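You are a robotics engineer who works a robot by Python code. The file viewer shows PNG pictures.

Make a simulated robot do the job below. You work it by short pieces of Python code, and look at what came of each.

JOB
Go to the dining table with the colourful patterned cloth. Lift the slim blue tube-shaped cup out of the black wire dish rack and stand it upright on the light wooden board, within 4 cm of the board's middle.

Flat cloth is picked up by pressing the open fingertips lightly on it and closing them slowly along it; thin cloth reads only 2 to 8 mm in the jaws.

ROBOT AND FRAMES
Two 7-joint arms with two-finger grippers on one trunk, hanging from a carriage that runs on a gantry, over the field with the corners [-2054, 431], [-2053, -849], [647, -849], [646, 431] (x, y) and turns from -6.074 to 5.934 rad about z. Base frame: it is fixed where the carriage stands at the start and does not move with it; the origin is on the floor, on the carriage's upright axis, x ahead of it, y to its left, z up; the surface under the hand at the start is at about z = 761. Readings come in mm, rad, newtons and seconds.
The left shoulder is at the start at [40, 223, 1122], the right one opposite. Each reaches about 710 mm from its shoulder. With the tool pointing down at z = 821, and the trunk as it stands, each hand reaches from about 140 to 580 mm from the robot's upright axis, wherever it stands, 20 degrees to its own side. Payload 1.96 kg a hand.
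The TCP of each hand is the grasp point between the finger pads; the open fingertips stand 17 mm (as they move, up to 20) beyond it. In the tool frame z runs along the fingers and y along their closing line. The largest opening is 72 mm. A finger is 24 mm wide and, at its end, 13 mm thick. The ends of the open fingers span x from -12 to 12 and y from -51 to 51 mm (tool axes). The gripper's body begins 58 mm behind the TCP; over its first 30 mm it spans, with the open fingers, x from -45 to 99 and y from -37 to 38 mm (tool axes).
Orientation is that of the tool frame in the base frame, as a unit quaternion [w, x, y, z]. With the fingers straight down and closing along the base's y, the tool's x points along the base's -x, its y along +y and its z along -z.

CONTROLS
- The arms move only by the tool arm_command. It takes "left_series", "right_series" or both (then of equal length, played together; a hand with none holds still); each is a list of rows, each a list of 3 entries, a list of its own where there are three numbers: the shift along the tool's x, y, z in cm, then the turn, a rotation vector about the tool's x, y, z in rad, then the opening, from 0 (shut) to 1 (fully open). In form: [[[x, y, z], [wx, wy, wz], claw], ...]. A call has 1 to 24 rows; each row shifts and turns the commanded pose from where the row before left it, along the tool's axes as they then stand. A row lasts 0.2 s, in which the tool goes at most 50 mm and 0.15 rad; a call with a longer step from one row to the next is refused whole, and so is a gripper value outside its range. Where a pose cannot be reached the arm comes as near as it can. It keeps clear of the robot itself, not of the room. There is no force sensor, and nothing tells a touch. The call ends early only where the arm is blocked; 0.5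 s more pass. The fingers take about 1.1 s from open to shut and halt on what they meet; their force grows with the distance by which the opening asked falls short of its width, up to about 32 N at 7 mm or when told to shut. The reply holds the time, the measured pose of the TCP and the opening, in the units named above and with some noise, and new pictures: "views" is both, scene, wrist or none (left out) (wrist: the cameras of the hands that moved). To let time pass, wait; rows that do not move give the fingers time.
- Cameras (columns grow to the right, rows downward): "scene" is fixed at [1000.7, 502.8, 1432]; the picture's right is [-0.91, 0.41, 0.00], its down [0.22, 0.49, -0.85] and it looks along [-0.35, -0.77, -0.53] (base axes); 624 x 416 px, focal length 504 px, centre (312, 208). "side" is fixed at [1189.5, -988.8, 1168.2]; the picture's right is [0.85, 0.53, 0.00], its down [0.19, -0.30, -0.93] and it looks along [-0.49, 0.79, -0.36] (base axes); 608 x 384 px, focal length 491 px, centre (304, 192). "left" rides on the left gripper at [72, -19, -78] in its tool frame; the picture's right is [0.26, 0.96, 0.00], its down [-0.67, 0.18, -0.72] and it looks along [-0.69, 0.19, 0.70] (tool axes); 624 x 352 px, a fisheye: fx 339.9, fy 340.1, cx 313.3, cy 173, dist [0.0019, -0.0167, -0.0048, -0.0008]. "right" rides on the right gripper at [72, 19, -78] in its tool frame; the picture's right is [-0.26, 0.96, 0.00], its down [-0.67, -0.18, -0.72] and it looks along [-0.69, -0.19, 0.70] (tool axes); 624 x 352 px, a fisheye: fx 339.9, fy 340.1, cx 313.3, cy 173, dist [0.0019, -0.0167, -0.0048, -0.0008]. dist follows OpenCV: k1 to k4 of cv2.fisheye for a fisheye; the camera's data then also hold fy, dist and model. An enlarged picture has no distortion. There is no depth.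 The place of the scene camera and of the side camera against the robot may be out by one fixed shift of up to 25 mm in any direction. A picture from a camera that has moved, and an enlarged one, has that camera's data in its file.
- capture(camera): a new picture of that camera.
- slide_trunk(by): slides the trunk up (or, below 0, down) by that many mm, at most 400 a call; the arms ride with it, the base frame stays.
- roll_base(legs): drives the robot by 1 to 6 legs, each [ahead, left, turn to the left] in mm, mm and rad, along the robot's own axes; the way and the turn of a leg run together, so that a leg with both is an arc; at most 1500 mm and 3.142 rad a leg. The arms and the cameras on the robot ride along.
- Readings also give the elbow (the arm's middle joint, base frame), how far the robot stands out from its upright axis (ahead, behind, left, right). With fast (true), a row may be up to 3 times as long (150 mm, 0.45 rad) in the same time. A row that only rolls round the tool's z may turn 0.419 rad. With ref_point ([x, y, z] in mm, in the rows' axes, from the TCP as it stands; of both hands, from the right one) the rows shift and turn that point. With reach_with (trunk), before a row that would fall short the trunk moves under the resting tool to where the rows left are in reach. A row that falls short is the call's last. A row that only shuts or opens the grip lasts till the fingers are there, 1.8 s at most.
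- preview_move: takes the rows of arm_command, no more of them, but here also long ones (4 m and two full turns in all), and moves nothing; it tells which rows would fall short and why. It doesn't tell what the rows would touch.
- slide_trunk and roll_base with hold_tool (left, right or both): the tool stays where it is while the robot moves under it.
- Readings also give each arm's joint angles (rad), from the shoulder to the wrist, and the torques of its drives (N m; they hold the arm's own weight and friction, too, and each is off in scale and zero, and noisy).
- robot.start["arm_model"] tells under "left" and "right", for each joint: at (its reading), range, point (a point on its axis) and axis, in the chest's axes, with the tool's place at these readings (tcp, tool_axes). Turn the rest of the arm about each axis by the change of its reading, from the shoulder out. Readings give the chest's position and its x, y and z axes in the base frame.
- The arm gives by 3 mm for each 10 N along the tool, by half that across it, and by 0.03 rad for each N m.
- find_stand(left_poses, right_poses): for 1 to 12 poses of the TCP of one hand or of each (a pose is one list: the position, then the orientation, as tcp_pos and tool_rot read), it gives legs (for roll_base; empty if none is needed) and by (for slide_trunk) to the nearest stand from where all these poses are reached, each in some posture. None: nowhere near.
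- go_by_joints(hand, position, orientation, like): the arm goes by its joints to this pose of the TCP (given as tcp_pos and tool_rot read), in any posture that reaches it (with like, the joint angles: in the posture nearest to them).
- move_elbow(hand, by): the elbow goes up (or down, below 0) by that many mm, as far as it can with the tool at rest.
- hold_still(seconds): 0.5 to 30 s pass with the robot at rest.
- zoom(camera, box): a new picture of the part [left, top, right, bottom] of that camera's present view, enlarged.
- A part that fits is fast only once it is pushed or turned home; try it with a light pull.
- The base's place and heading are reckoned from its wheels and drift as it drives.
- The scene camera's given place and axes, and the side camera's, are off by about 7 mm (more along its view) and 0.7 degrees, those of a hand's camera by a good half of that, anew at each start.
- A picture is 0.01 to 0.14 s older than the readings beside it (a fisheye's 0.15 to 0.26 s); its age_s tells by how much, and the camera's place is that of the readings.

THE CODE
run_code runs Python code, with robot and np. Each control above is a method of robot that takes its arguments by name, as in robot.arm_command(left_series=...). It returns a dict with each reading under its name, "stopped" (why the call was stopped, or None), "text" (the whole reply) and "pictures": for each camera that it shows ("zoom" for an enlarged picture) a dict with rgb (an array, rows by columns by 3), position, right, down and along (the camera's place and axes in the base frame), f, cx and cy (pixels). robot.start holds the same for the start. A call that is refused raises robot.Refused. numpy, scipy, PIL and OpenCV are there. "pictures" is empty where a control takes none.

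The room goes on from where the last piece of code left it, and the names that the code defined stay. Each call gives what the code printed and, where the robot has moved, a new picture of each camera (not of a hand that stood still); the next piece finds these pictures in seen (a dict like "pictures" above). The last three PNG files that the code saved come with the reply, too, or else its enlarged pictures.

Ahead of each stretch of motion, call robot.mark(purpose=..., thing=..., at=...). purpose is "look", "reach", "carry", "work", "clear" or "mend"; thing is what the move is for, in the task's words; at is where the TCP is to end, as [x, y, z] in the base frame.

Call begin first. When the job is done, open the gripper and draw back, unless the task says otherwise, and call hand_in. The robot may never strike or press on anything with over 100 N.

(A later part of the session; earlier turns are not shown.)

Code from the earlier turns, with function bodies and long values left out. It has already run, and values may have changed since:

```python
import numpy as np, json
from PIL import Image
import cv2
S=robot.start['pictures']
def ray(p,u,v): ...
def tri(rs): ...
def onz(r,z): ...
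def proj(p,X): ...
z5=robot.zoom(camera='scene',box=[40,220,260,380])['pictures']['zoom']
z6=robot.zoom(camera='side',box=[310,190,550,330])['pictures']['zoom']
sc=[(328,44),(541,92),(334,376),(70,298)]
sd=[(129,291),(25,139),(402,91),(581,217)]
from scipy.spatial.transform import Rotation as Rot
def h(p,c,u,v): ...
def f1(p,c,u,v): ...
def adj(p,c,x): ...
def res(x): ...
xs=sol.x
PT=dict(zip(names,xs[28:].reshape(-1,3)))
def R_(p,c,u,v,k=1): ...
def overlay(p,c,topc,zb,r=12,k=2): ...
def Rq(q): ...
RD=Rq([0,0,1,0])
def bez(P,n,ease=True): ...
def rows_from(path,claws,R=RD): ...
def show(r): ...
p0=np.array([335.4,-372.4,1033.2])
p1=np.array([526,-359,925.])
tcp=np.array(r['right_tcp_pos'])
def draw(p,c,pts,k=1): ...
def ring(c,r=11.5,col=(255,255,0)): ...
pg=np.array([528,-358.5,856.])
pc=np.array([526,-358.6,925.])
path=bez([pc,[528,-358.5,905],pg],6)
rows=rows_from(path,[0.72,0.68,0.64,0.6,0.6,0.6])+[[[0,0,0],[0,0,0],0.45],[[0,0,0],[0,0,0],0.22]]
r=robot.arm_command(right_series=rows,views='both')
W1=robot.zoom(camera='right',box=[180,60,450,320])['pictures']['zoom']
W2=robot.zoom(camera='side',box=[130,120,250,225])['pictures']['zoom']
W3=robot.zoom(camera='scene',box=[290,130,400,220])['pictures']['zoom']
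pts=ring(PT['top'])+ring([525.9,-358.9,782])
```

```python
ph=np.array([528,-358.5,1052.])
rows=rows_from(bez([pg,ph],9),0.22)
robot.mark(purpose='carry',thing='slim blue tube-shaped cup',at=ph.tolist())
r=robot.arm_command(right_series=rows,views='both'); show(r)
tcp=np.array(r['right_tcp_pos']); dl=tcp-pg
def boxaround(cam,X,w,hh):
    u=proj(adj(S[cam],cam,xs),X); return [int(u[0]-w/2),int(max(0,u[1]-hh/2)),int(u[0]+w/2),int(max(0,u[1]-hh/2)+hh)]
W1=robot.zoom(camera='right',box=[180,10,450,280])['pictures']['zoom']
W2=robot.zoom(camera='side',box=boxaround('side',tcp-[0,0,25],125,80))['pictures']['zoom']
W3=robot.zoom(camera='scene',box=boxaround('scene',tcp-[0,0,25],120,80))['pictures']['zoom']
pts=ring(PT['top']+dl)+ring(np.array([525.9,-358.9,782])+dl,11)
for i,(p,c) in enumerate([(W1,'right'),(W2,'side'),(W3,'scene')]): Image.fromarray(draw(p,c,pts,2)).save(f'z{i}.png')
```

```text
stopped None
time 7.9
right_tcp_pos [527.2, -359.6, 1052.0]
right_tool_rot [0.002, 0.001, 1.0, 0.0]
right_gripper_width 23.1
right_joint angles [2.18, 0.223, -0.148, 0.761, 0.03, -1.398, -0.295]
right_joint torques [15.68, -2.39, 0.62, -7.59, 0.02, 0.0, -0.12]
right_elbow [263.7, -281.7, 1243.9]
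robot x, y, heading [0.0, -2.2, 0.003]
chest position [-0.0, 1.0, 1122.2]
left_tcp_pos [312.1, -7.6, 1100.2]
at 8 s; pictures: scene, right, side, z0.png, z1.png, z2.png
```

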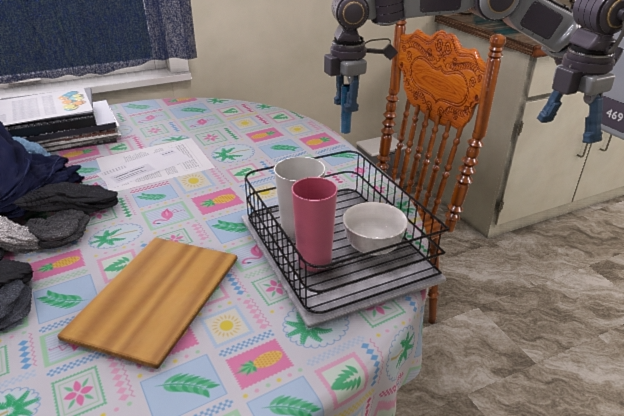

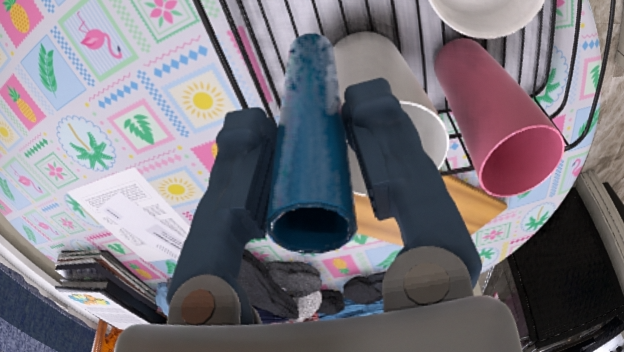

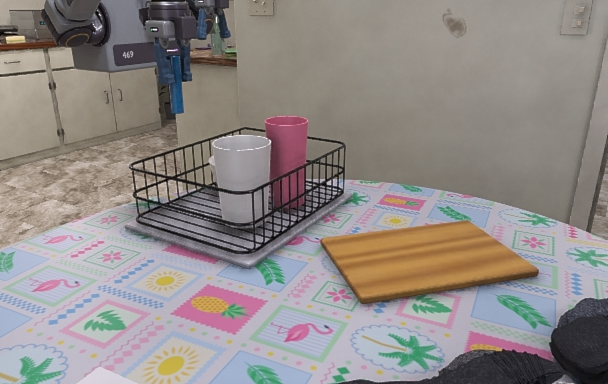

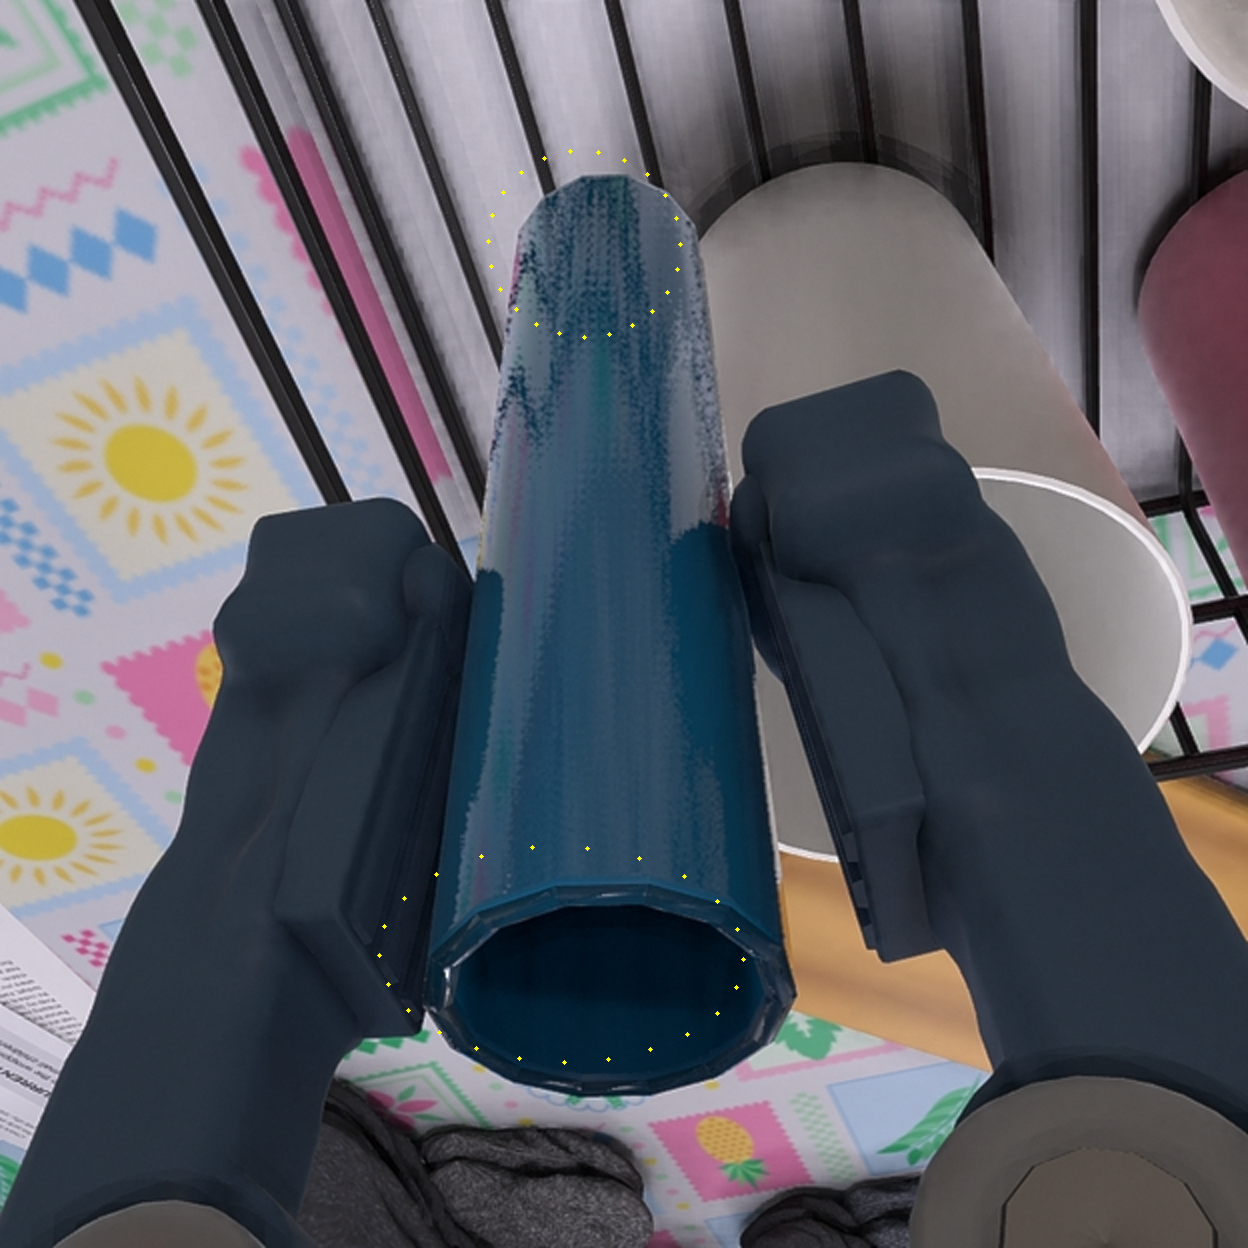

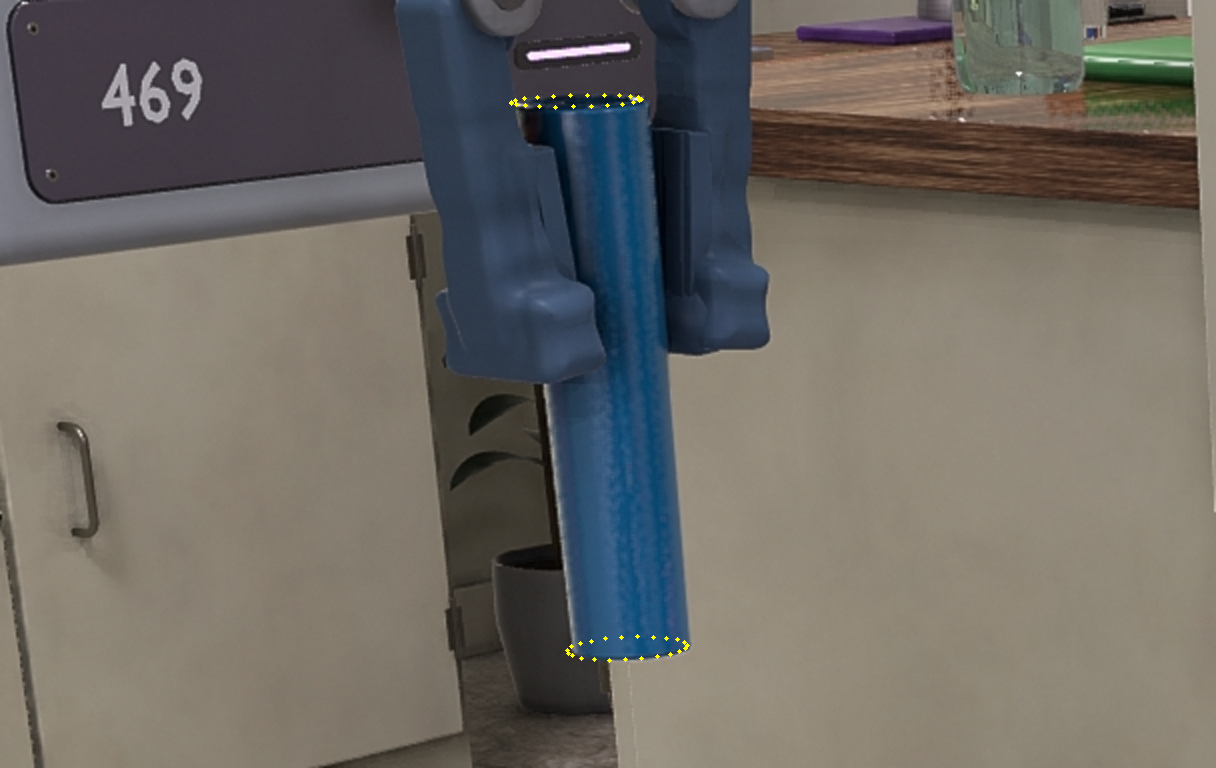

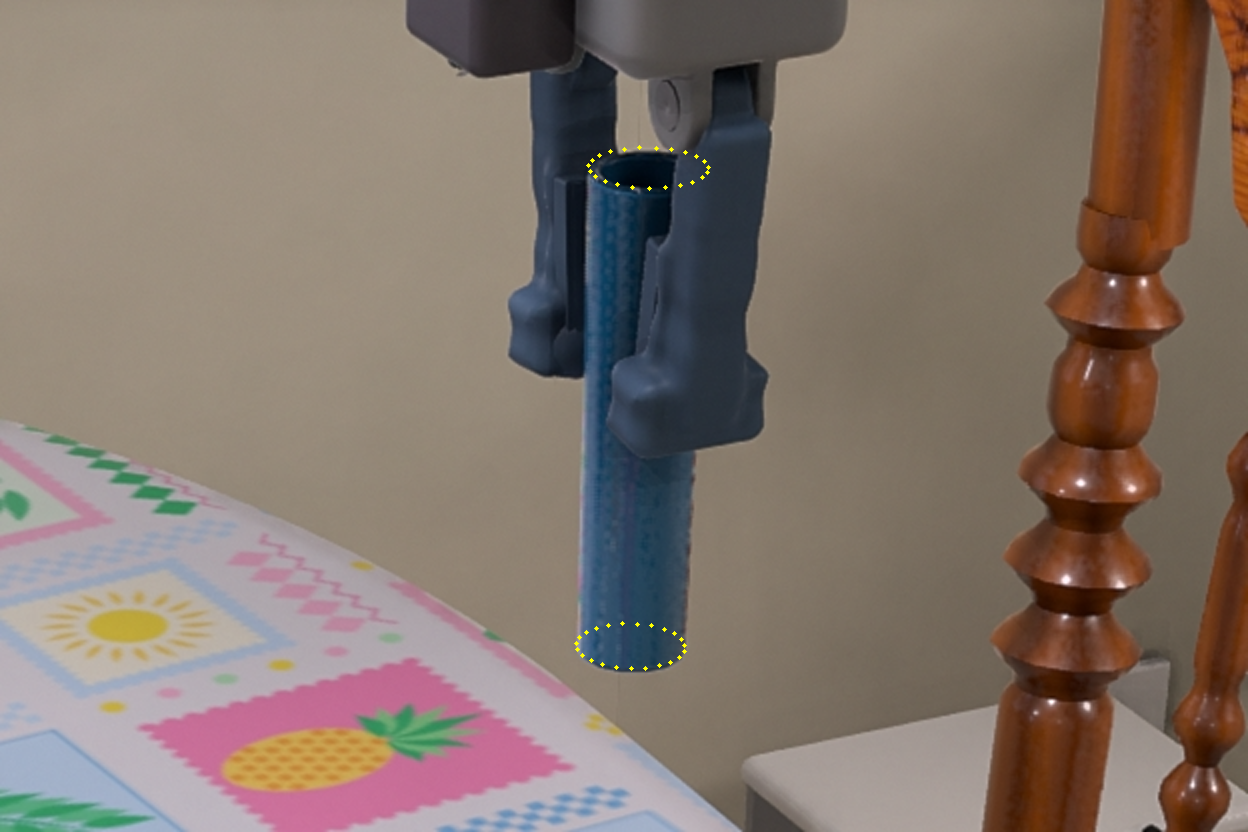

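```python
robot.mark(purpose='carry',thing='slim blue tube-shaped cup',at=[978,-268,1052])
r=robot.roll_base(legs=[[450,90,0]]); show(r)
```

```text
stopped None
time 20.9
right_tcp_pos [980.3, -267.4, 1051.5]
right_tool_rot [0.001, -0.001, 1.0, -0.001]
right_gripper_width 23.1
right_joint angles [2.18, 0.223, -0.148, 0.763, 0.03, -1.396, -0.295]
right_joint torques [16.63, -2.0, 0.62, -7.1, 0.04, 0.16, -0.1]
right_elbow [717.8, -193.4, 1243.3]
robot x, y, heading [454.5, 90.5, 0.005]
chest position [452.6, 90.6, 1121.7]
left_tcp_pos [764.0, 85.0, 1099.7]
at 21 s; pictures: scene, right, left, side
```

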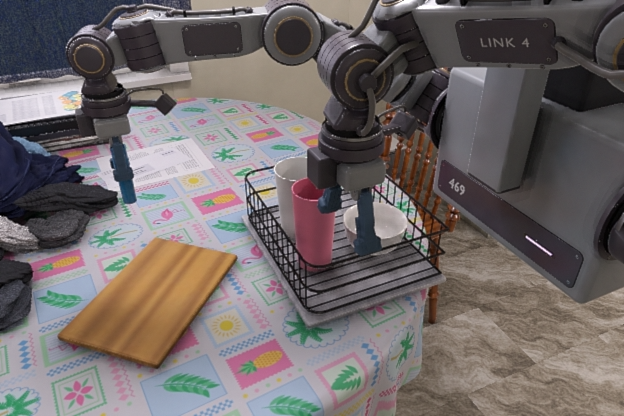

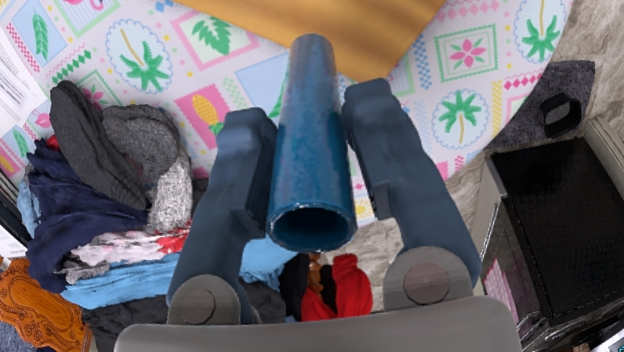

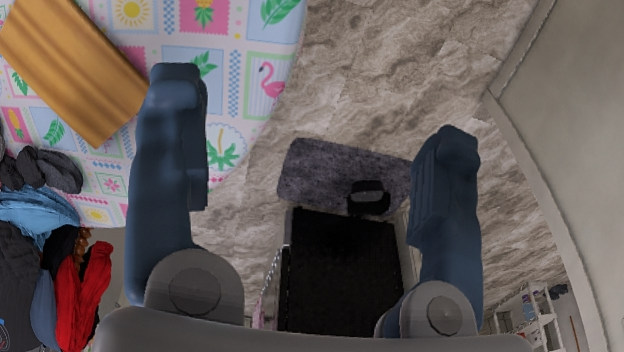

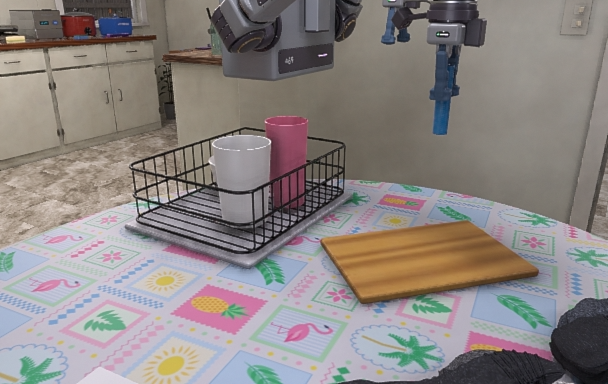

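```python
tcp=np.array(r['right_tcp_pos']); dl=tcp-pg
W2=robot.zoom(camera='side',box=boxaround('side',tcp-[0,0,25],160,100))['pictures']['zoom']
W3=robot.zoom(camera='scene',box=boxaround('scene',tcp-[0,0,25],150,100))['pictures']['zoom']
W4=robot.zoom(camera='side',box=[335,270,435,333])['pictures']['zoom']
pts=ring(PT['top']+dl)+ring(np.array([525.9,-358.9,782])+dl,11)
for i,(p,c) in enumerate([(W2,'side'),(W3,'scene')]): Image.fromarray(draw(p,c,pts,2)).save(f'z{i}.png')
pts=[]
for a,b in [('b0','b3'),('b0','b1')]:
    for t in np.linspace(0,0.5,25):
        X=PT[a]*(1-t)+PT[b]*t
        pts+=[(np.r_[X[:2],772],(255,0,0)),(np.r_[X[:2],760.4],(0,0,255))]
Image.fromarray(draw(W4,'side',pts,2)).save('z2.png')
```

```text
at 21 s; pictures: z0.png, z1.png, z2.png
```

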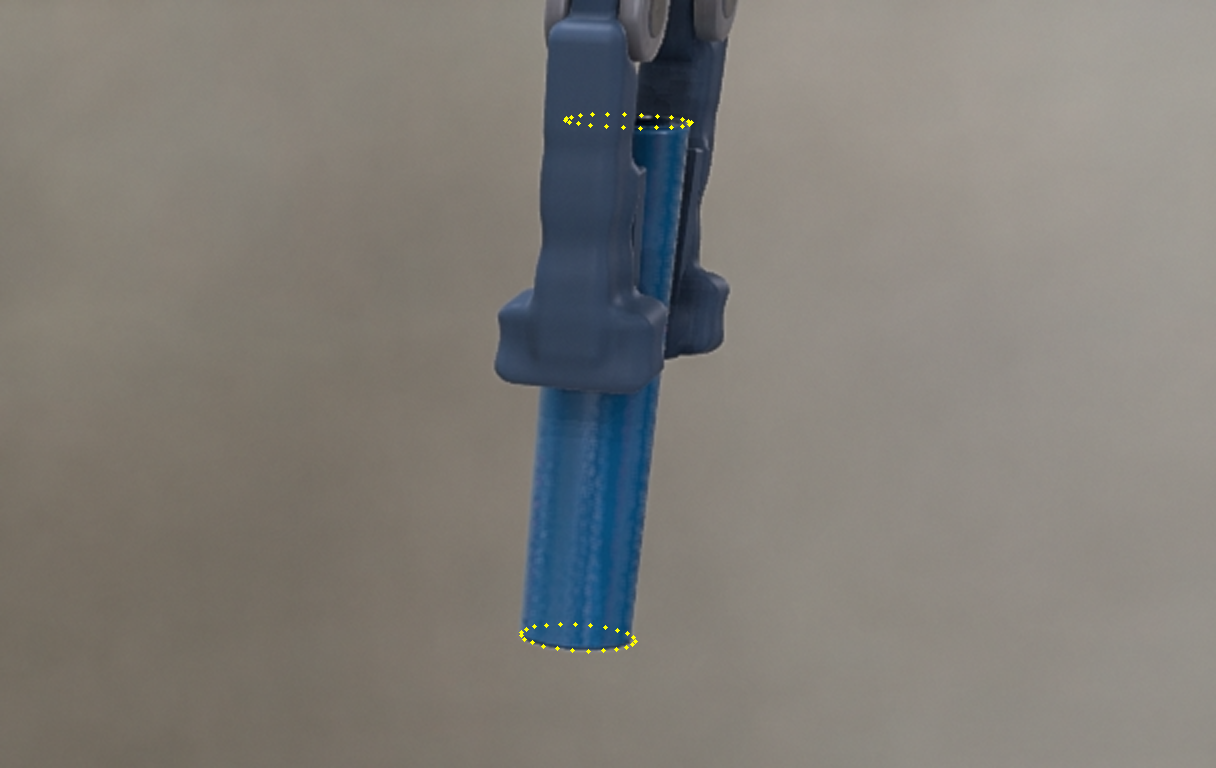

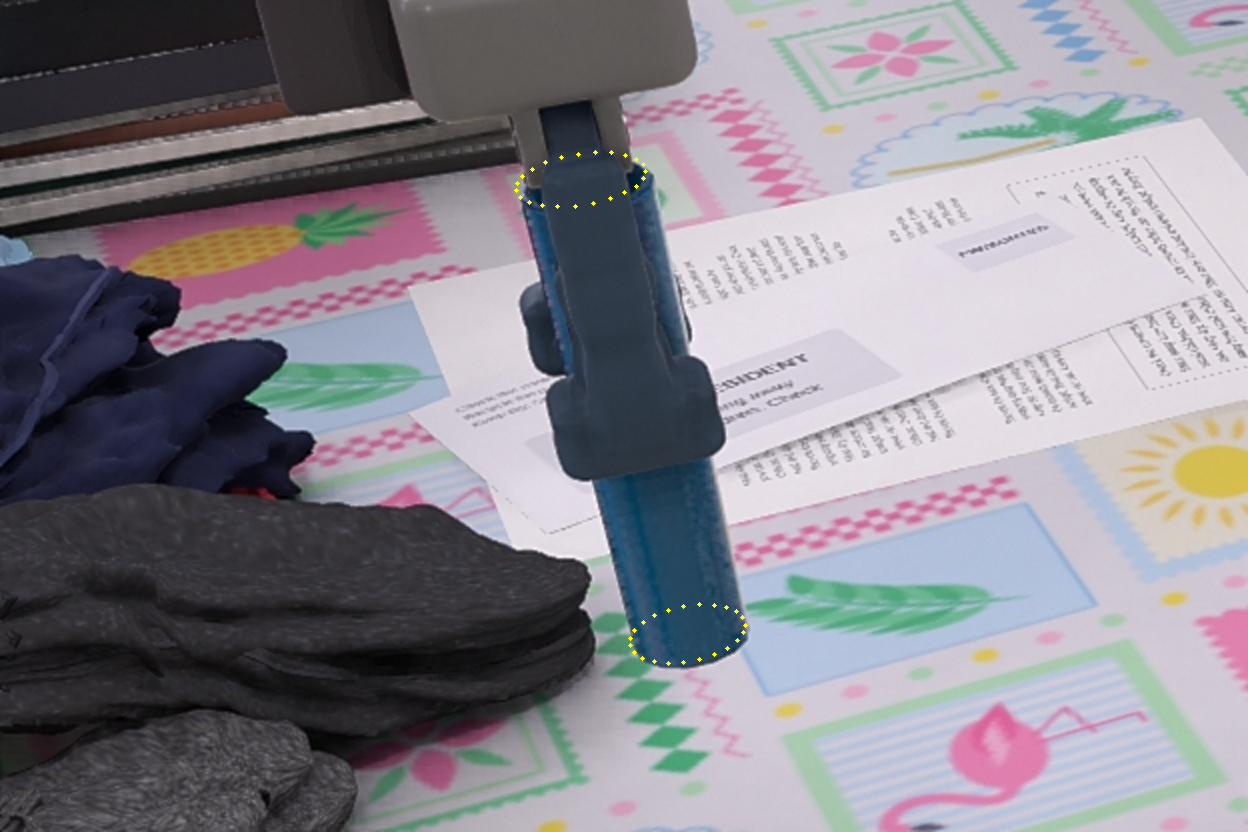

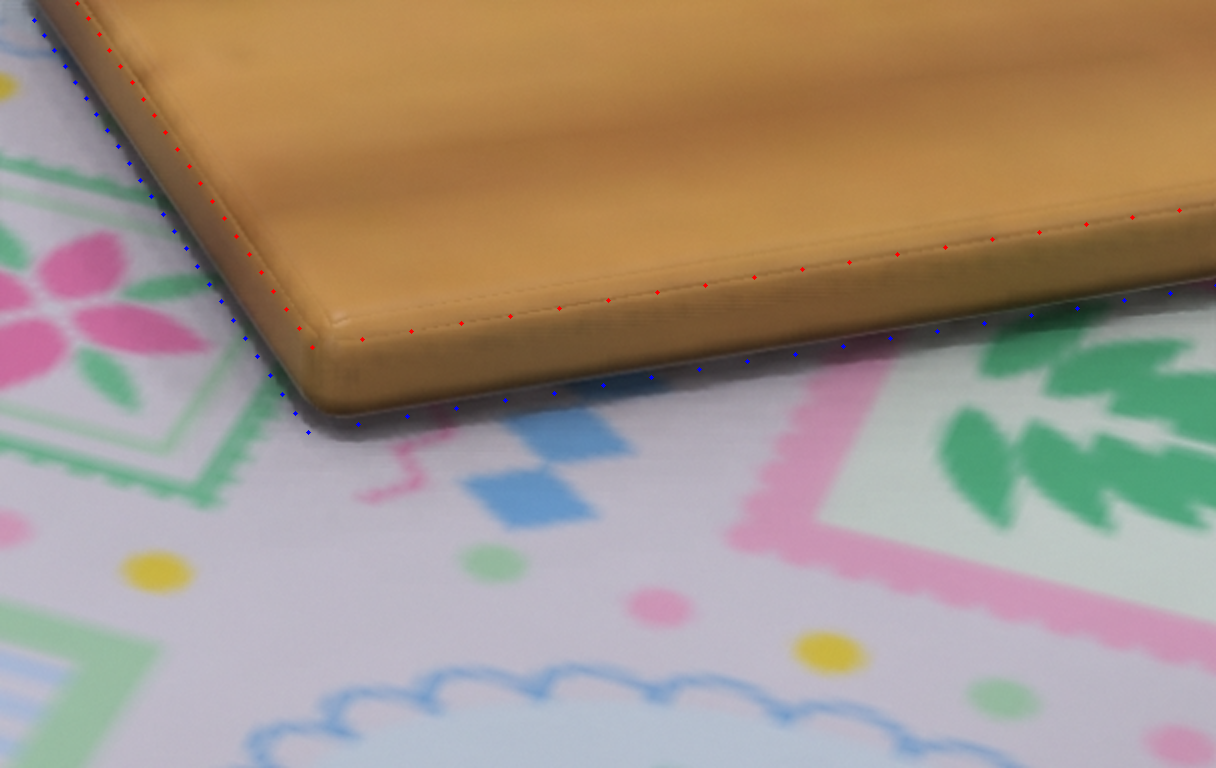

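```python
pp=np.array([971.3,-268,846.8]); Rn=Rq([0.001,-0.001,1.0,-0.001])
start=np.array([980.6,-267.2,1051.7])
path=bez([start,[972,-268,980],[971.3,-268,920],pp+[0,0,7]],9,ease=False)
# quick at first, slow near the board
s=np.array([0,14,45,85,123,155,179,193,200,203,204.9]); zz=start[2]-s
dense=bez([start,[972,-268,980],[971.3,-268,920],pp],200,ease=False)
path=np.array([[np.interp(-z,-dense[:,2],dense[:,0]),np.interp(-z,-dense[:,2],dense[:,1]),z] for z in zz])
rows=rows_from(path,0.22,Rn)
print(robot.preview_move(right_series=rows)['text'])
robot.mark(purpose='carry',thing='slim blue tube-shaped cup',at=pp.tolist())
r=robot.arm_command(right_series=rows,views='both'); show(r)
tcp=np.array(r['right_tcp_pos']); dl=tcp-pg
W1=robot.zoom(camera='right',box=[180,10,450,280])['pictures']['zoom']
W2=robot.zoom(camera='side',box=boxaround('side',tcp-[0,0,30],145,92))['pictures']['zoom']
W3=robot.zoom(camera='scene',box=boxaround('scene',tcp-[0,0,30],135,90))['pictures']['zoom']
for i,(p,c) in enumerate([(W1,'right'),(W2,'side'),(W3,'scene')]): Image.fromarray(draw(p,c,[] if i==0 else ring(PT['top']+dl)+ring(np.r_[(PT['top']+dl)[:2],773],11)[::3],2)).save(f'z{i}.png')
```

```text
every row is in reach
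stopped None
time 23.2
right_tcp_pos [971.9, -267.2, 848.2]
right_tool_rot [0.002, -0.001, 1.0, -0.001]
right_gripper_width 23.1
right_joint angles [1.829, 0.269, -0.072, 0.874, -0.002, -0.942, -0.276]
right_joint torques [14.95, -0.61, 0.61, -6.25, 0.07, 0.18, -0.1]
right_elbow [744.7, -201.5, 1157.5]
robot x, y, heading [454.5, 90.5, 0.005]
chest position [452.9, 90.7, 1121.7]
left_tcp_pos [764.3, 85.1, 1099.9]
at 23 s; pictures: scene, right, side, z0.png, z1.png, z2.png
```

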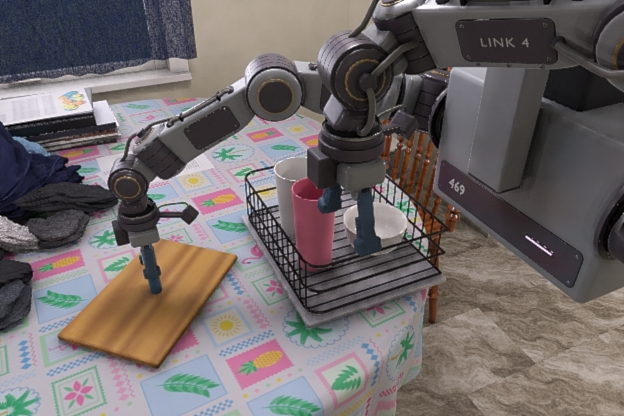

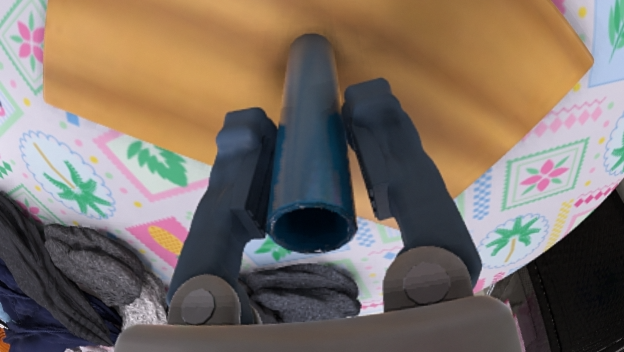

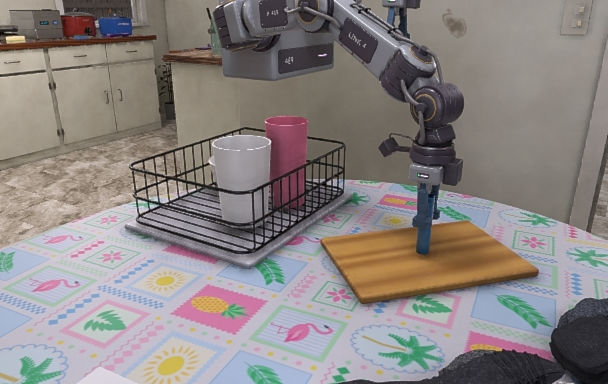

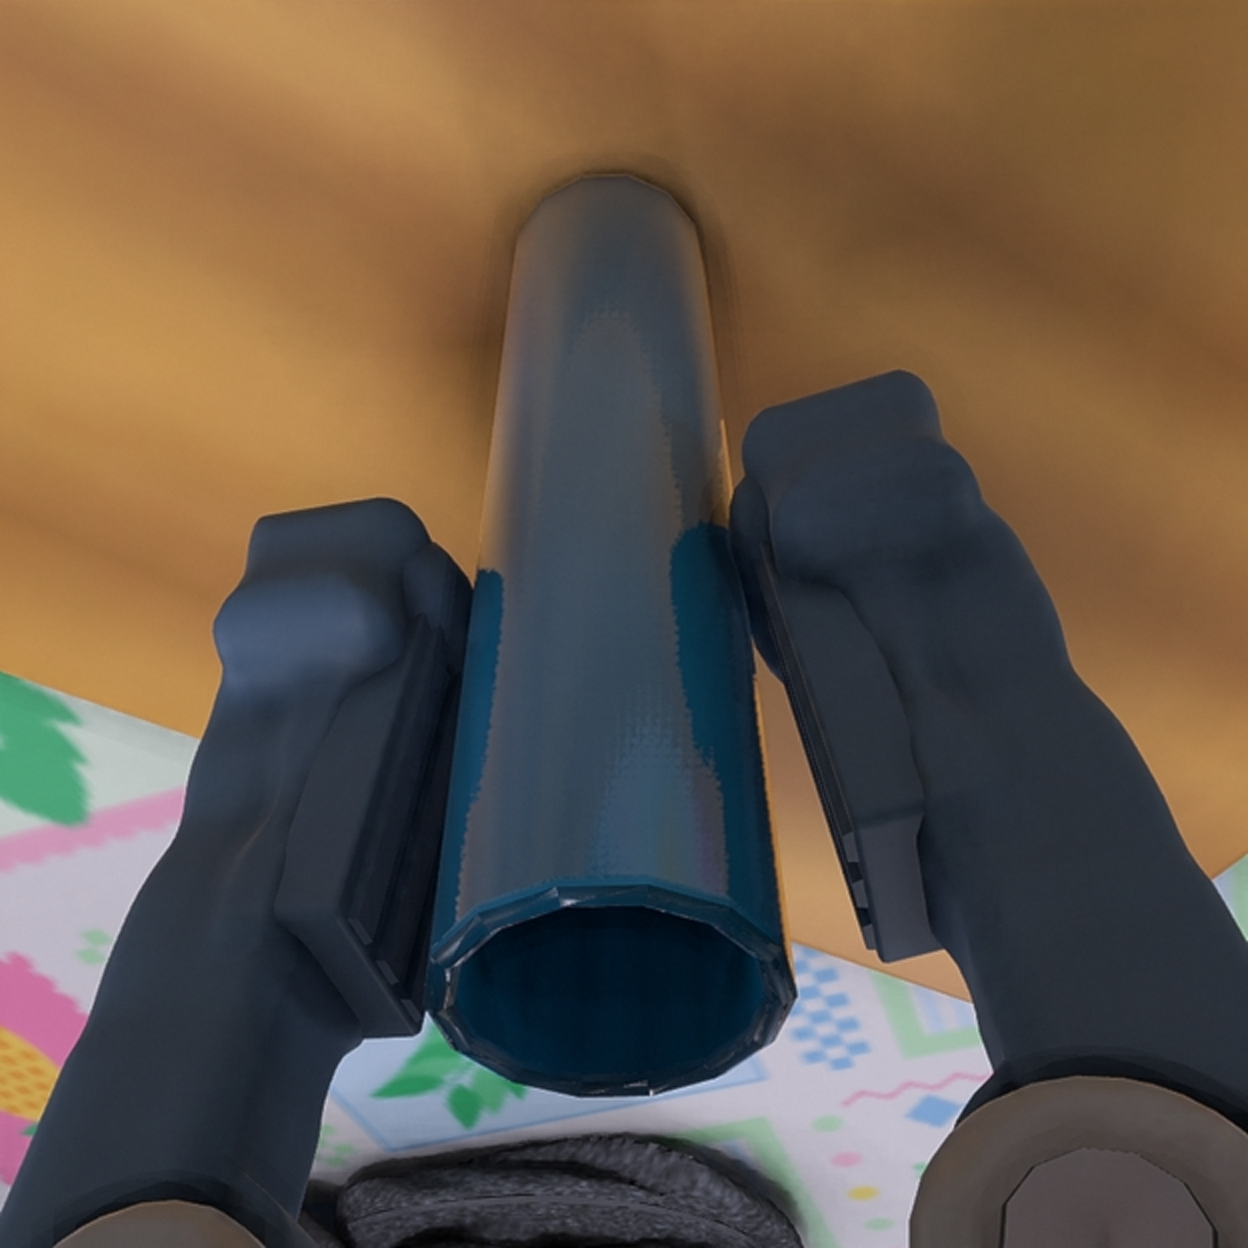

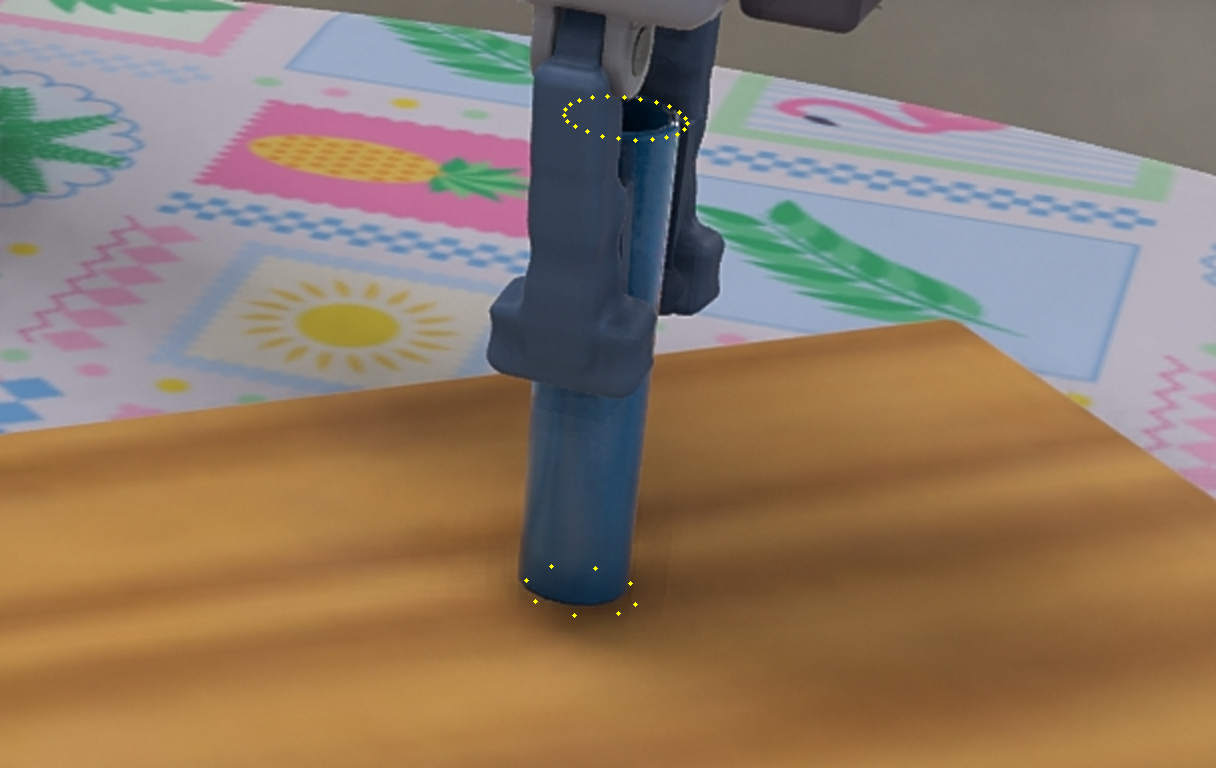

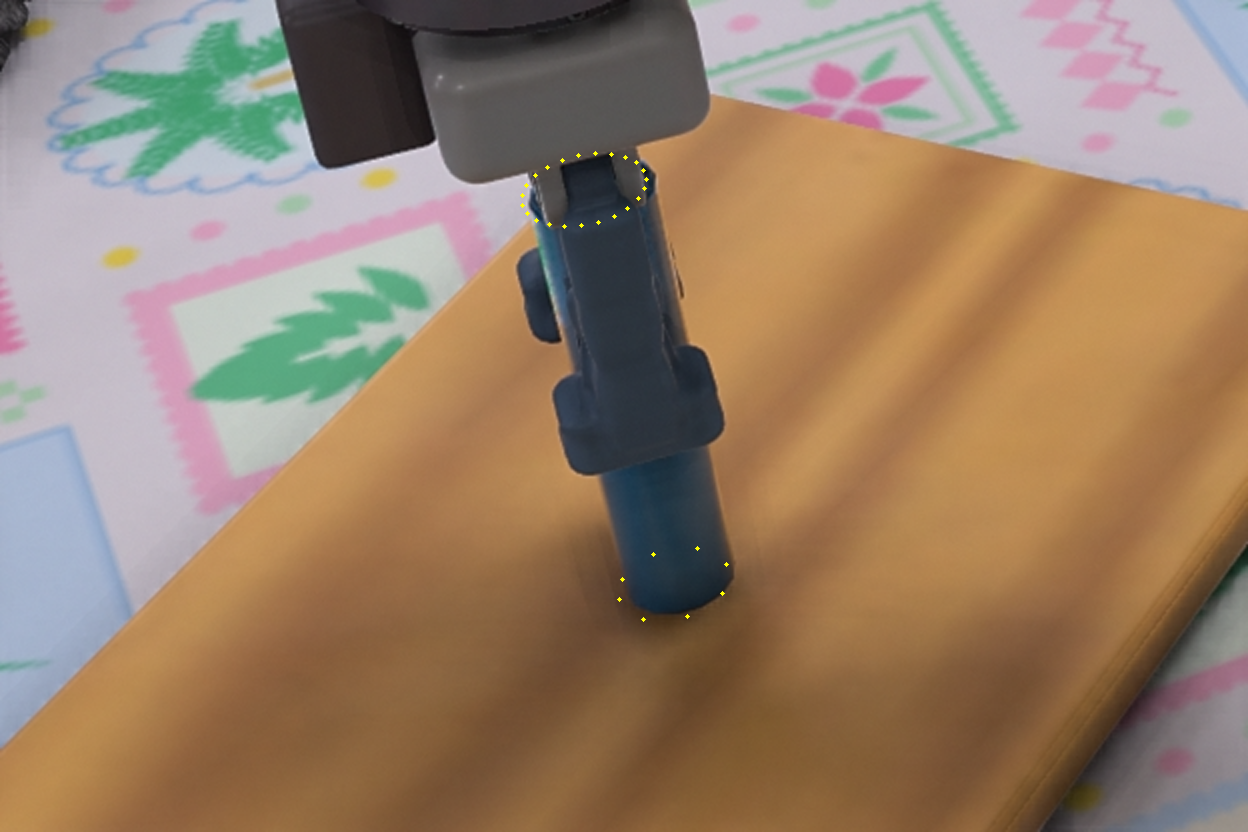

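```python
c=robot.zoom(camera='side',box=[398,236,448,268]); print(c.keys()); print(c['text'])
W5=c['pictures']['zoom']
L1=robot.zoom(camera='left',box=[0,0,170,160])['pictures']['zoom']
Image.fromarray(W5['rgb']).save('z0.png')
Image.fromarray(draw(L1,'left',[],2)).save('z1.png')
W6=robot.zoom(camera='right',box=[275,15,350,80])['pictures']['zoom']
Image.fromarray(W6['rgb']).save('z2.png')
# board corners seen by the right hand camera, against the fixed cameras' rays
pr=adj(seen['right'],'right',xs)
print(tri([ray(pr,43,100),R_(z5,'scene',*sc[0]),R_(z6,'side',*sd[0])]),tri([ray(pr,594,61),R_(z5,'scene',*sc[2]),R_(z6,'side',*sd[2])]))
```

```text
dict_keys(['stopped', 'text', '12.00 times; it has an f, cx and cy of its own', 'pictures'])
12.00 times; it has an f, cx and cy of its own
(array([ 939.5, -445.1,  771.6]), [1.3, 1.5, 0.4]) (array([999.3, -91.8, 772.5]), [1.7, 2.4, 0.8])
at 23 s; pictures: z0.png, z1.png, z2.png
```

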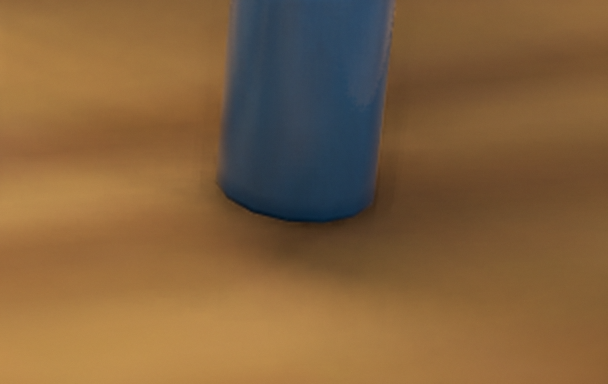

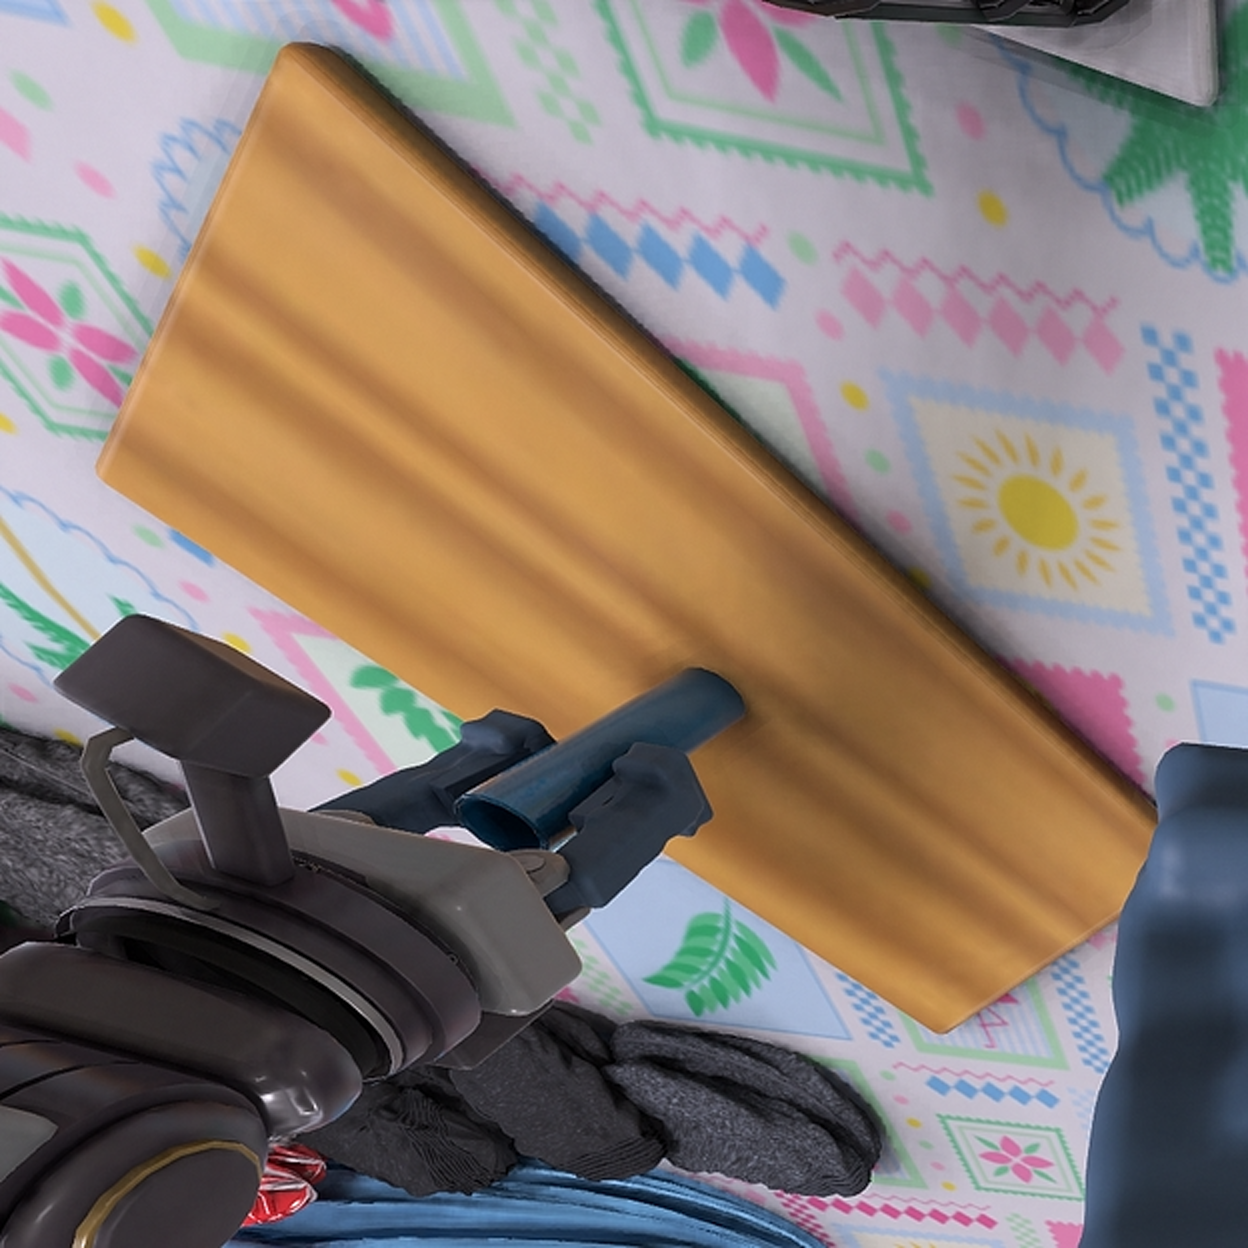

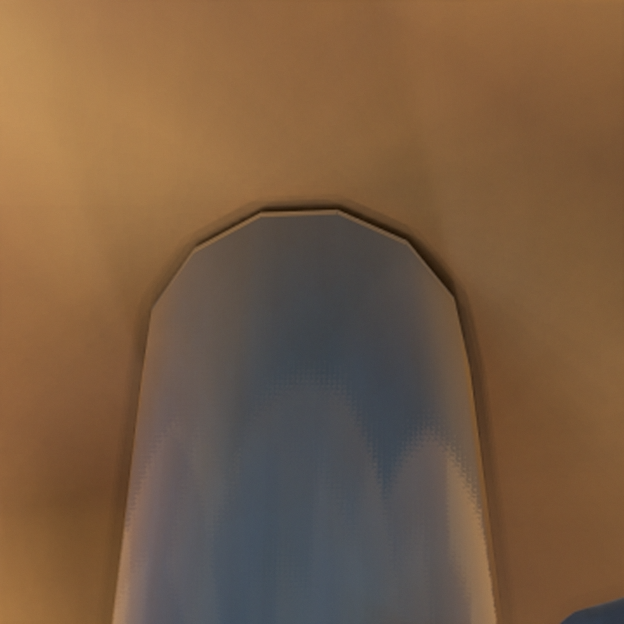

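```python
pe=np.array([930,-268,1000.])
path=np.vstack([pp,pp+[0,0,8],pp+[0,0,28],pp+[0,0,58],pp+[-5,0,92],pp+[-18,0,124],pp+[-33,0,145],pe])
rows=[[[0,0,0],[0,0,0],0.40],[[0,0,0],[0,0,0],0.70]]+rows_from(path,[0.8,0.9,1,1,1,1,1],Rn)
robot.mark(purpose='clear',thing='slim blue tube-shaped cup',at=pe.tolist())
r=robot.arm_command(right_series=rows,views='both'); show(r)
X=np.array([969,-268,825.])
W2=robot.zoom(camera='side',box=boxaround('side',X,145,92))['pictures']['zoom']
W3=robot.zoom(camera='scene',box=boxaround('scene',X,135,90))['pictures']['zoom']
mid=np.mean([PT[f'b{i}'] for i in range(4)],0)
pts=ring([mid[0],mid[1],774],40,(255,0,0))+ring([mid[0],mid[1],874])[::2]
for i,(p,c) in enumerate([(W2,'side'),(W3,'scene')]): Image.fromarray(draw(p,c,pts,2)).save(f'z{i}.png')
```

```text
stopped None
time 26.2
right_tcp_pos [930.7, -267.2, 999.4]
right_tool_rot [0.002, -0.001, 1.0, -0.001]
right_gripper_width 72.0
right_joint angles [2.368, 0.222, -0.206, 1.29, 0.024, -1.051, -0.321]
right_joint torques [14.68, -2.93, 0.46, -6.29, 0.06, 0.0, -0.08]
right_elbow [688.2, -193.5, 1284.3]
robot x, y, heading [454.6, 90.5, 0.005]
chest position [452.9, 90.7, 1121.7]
left_tcp_pos [764.3, 85.2, 1099.8]
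at 26 s; pictures: scene, right, side, z0.png, z1.png
```

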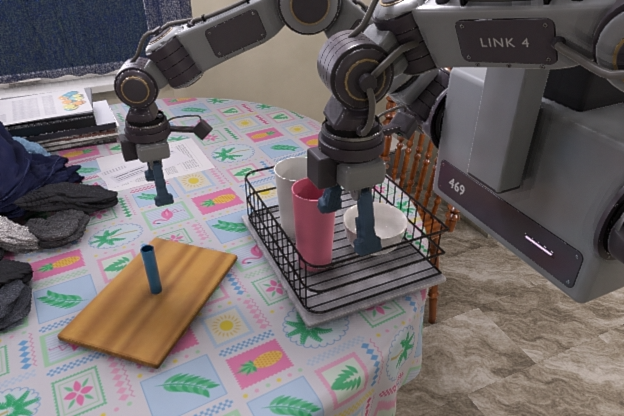

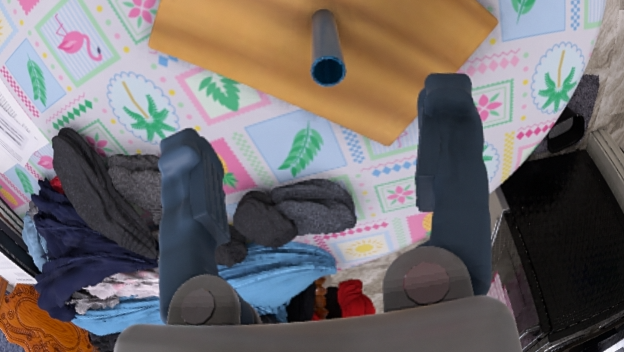

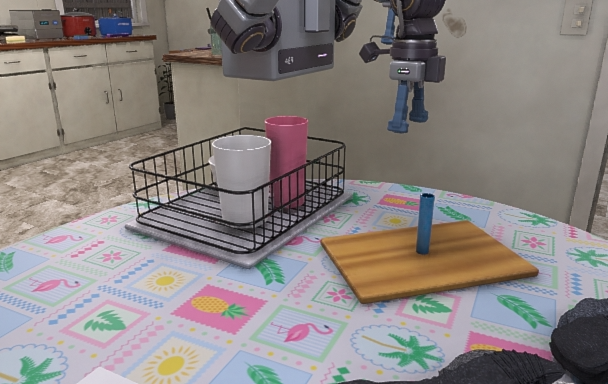

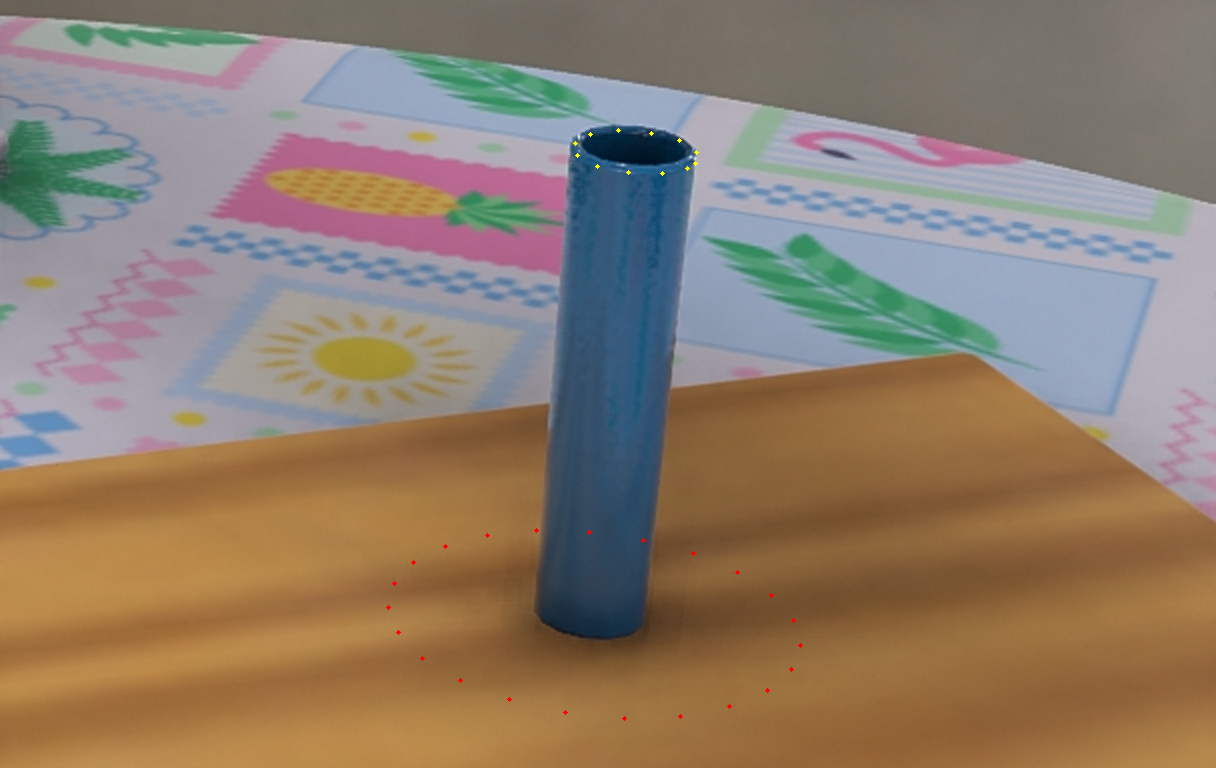

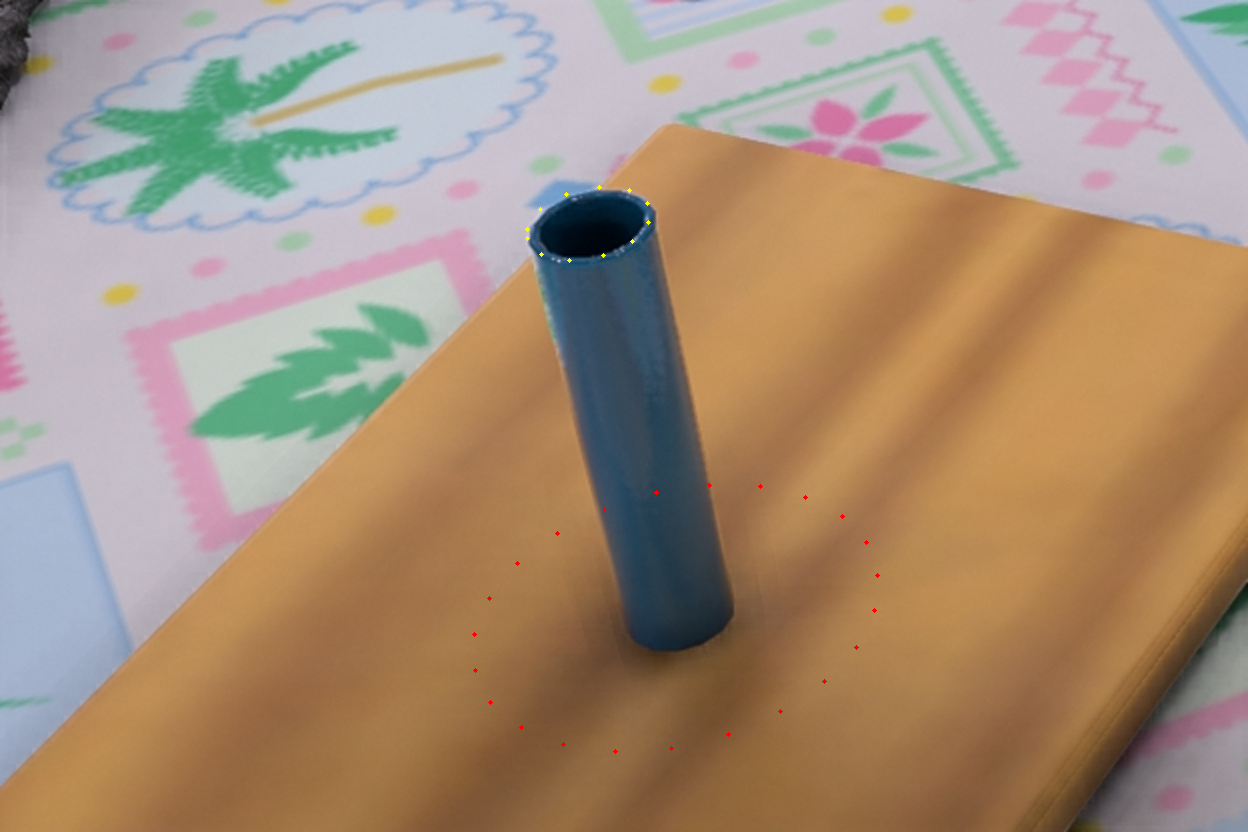

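Request:
hand_in()

```text
Handed in.
```

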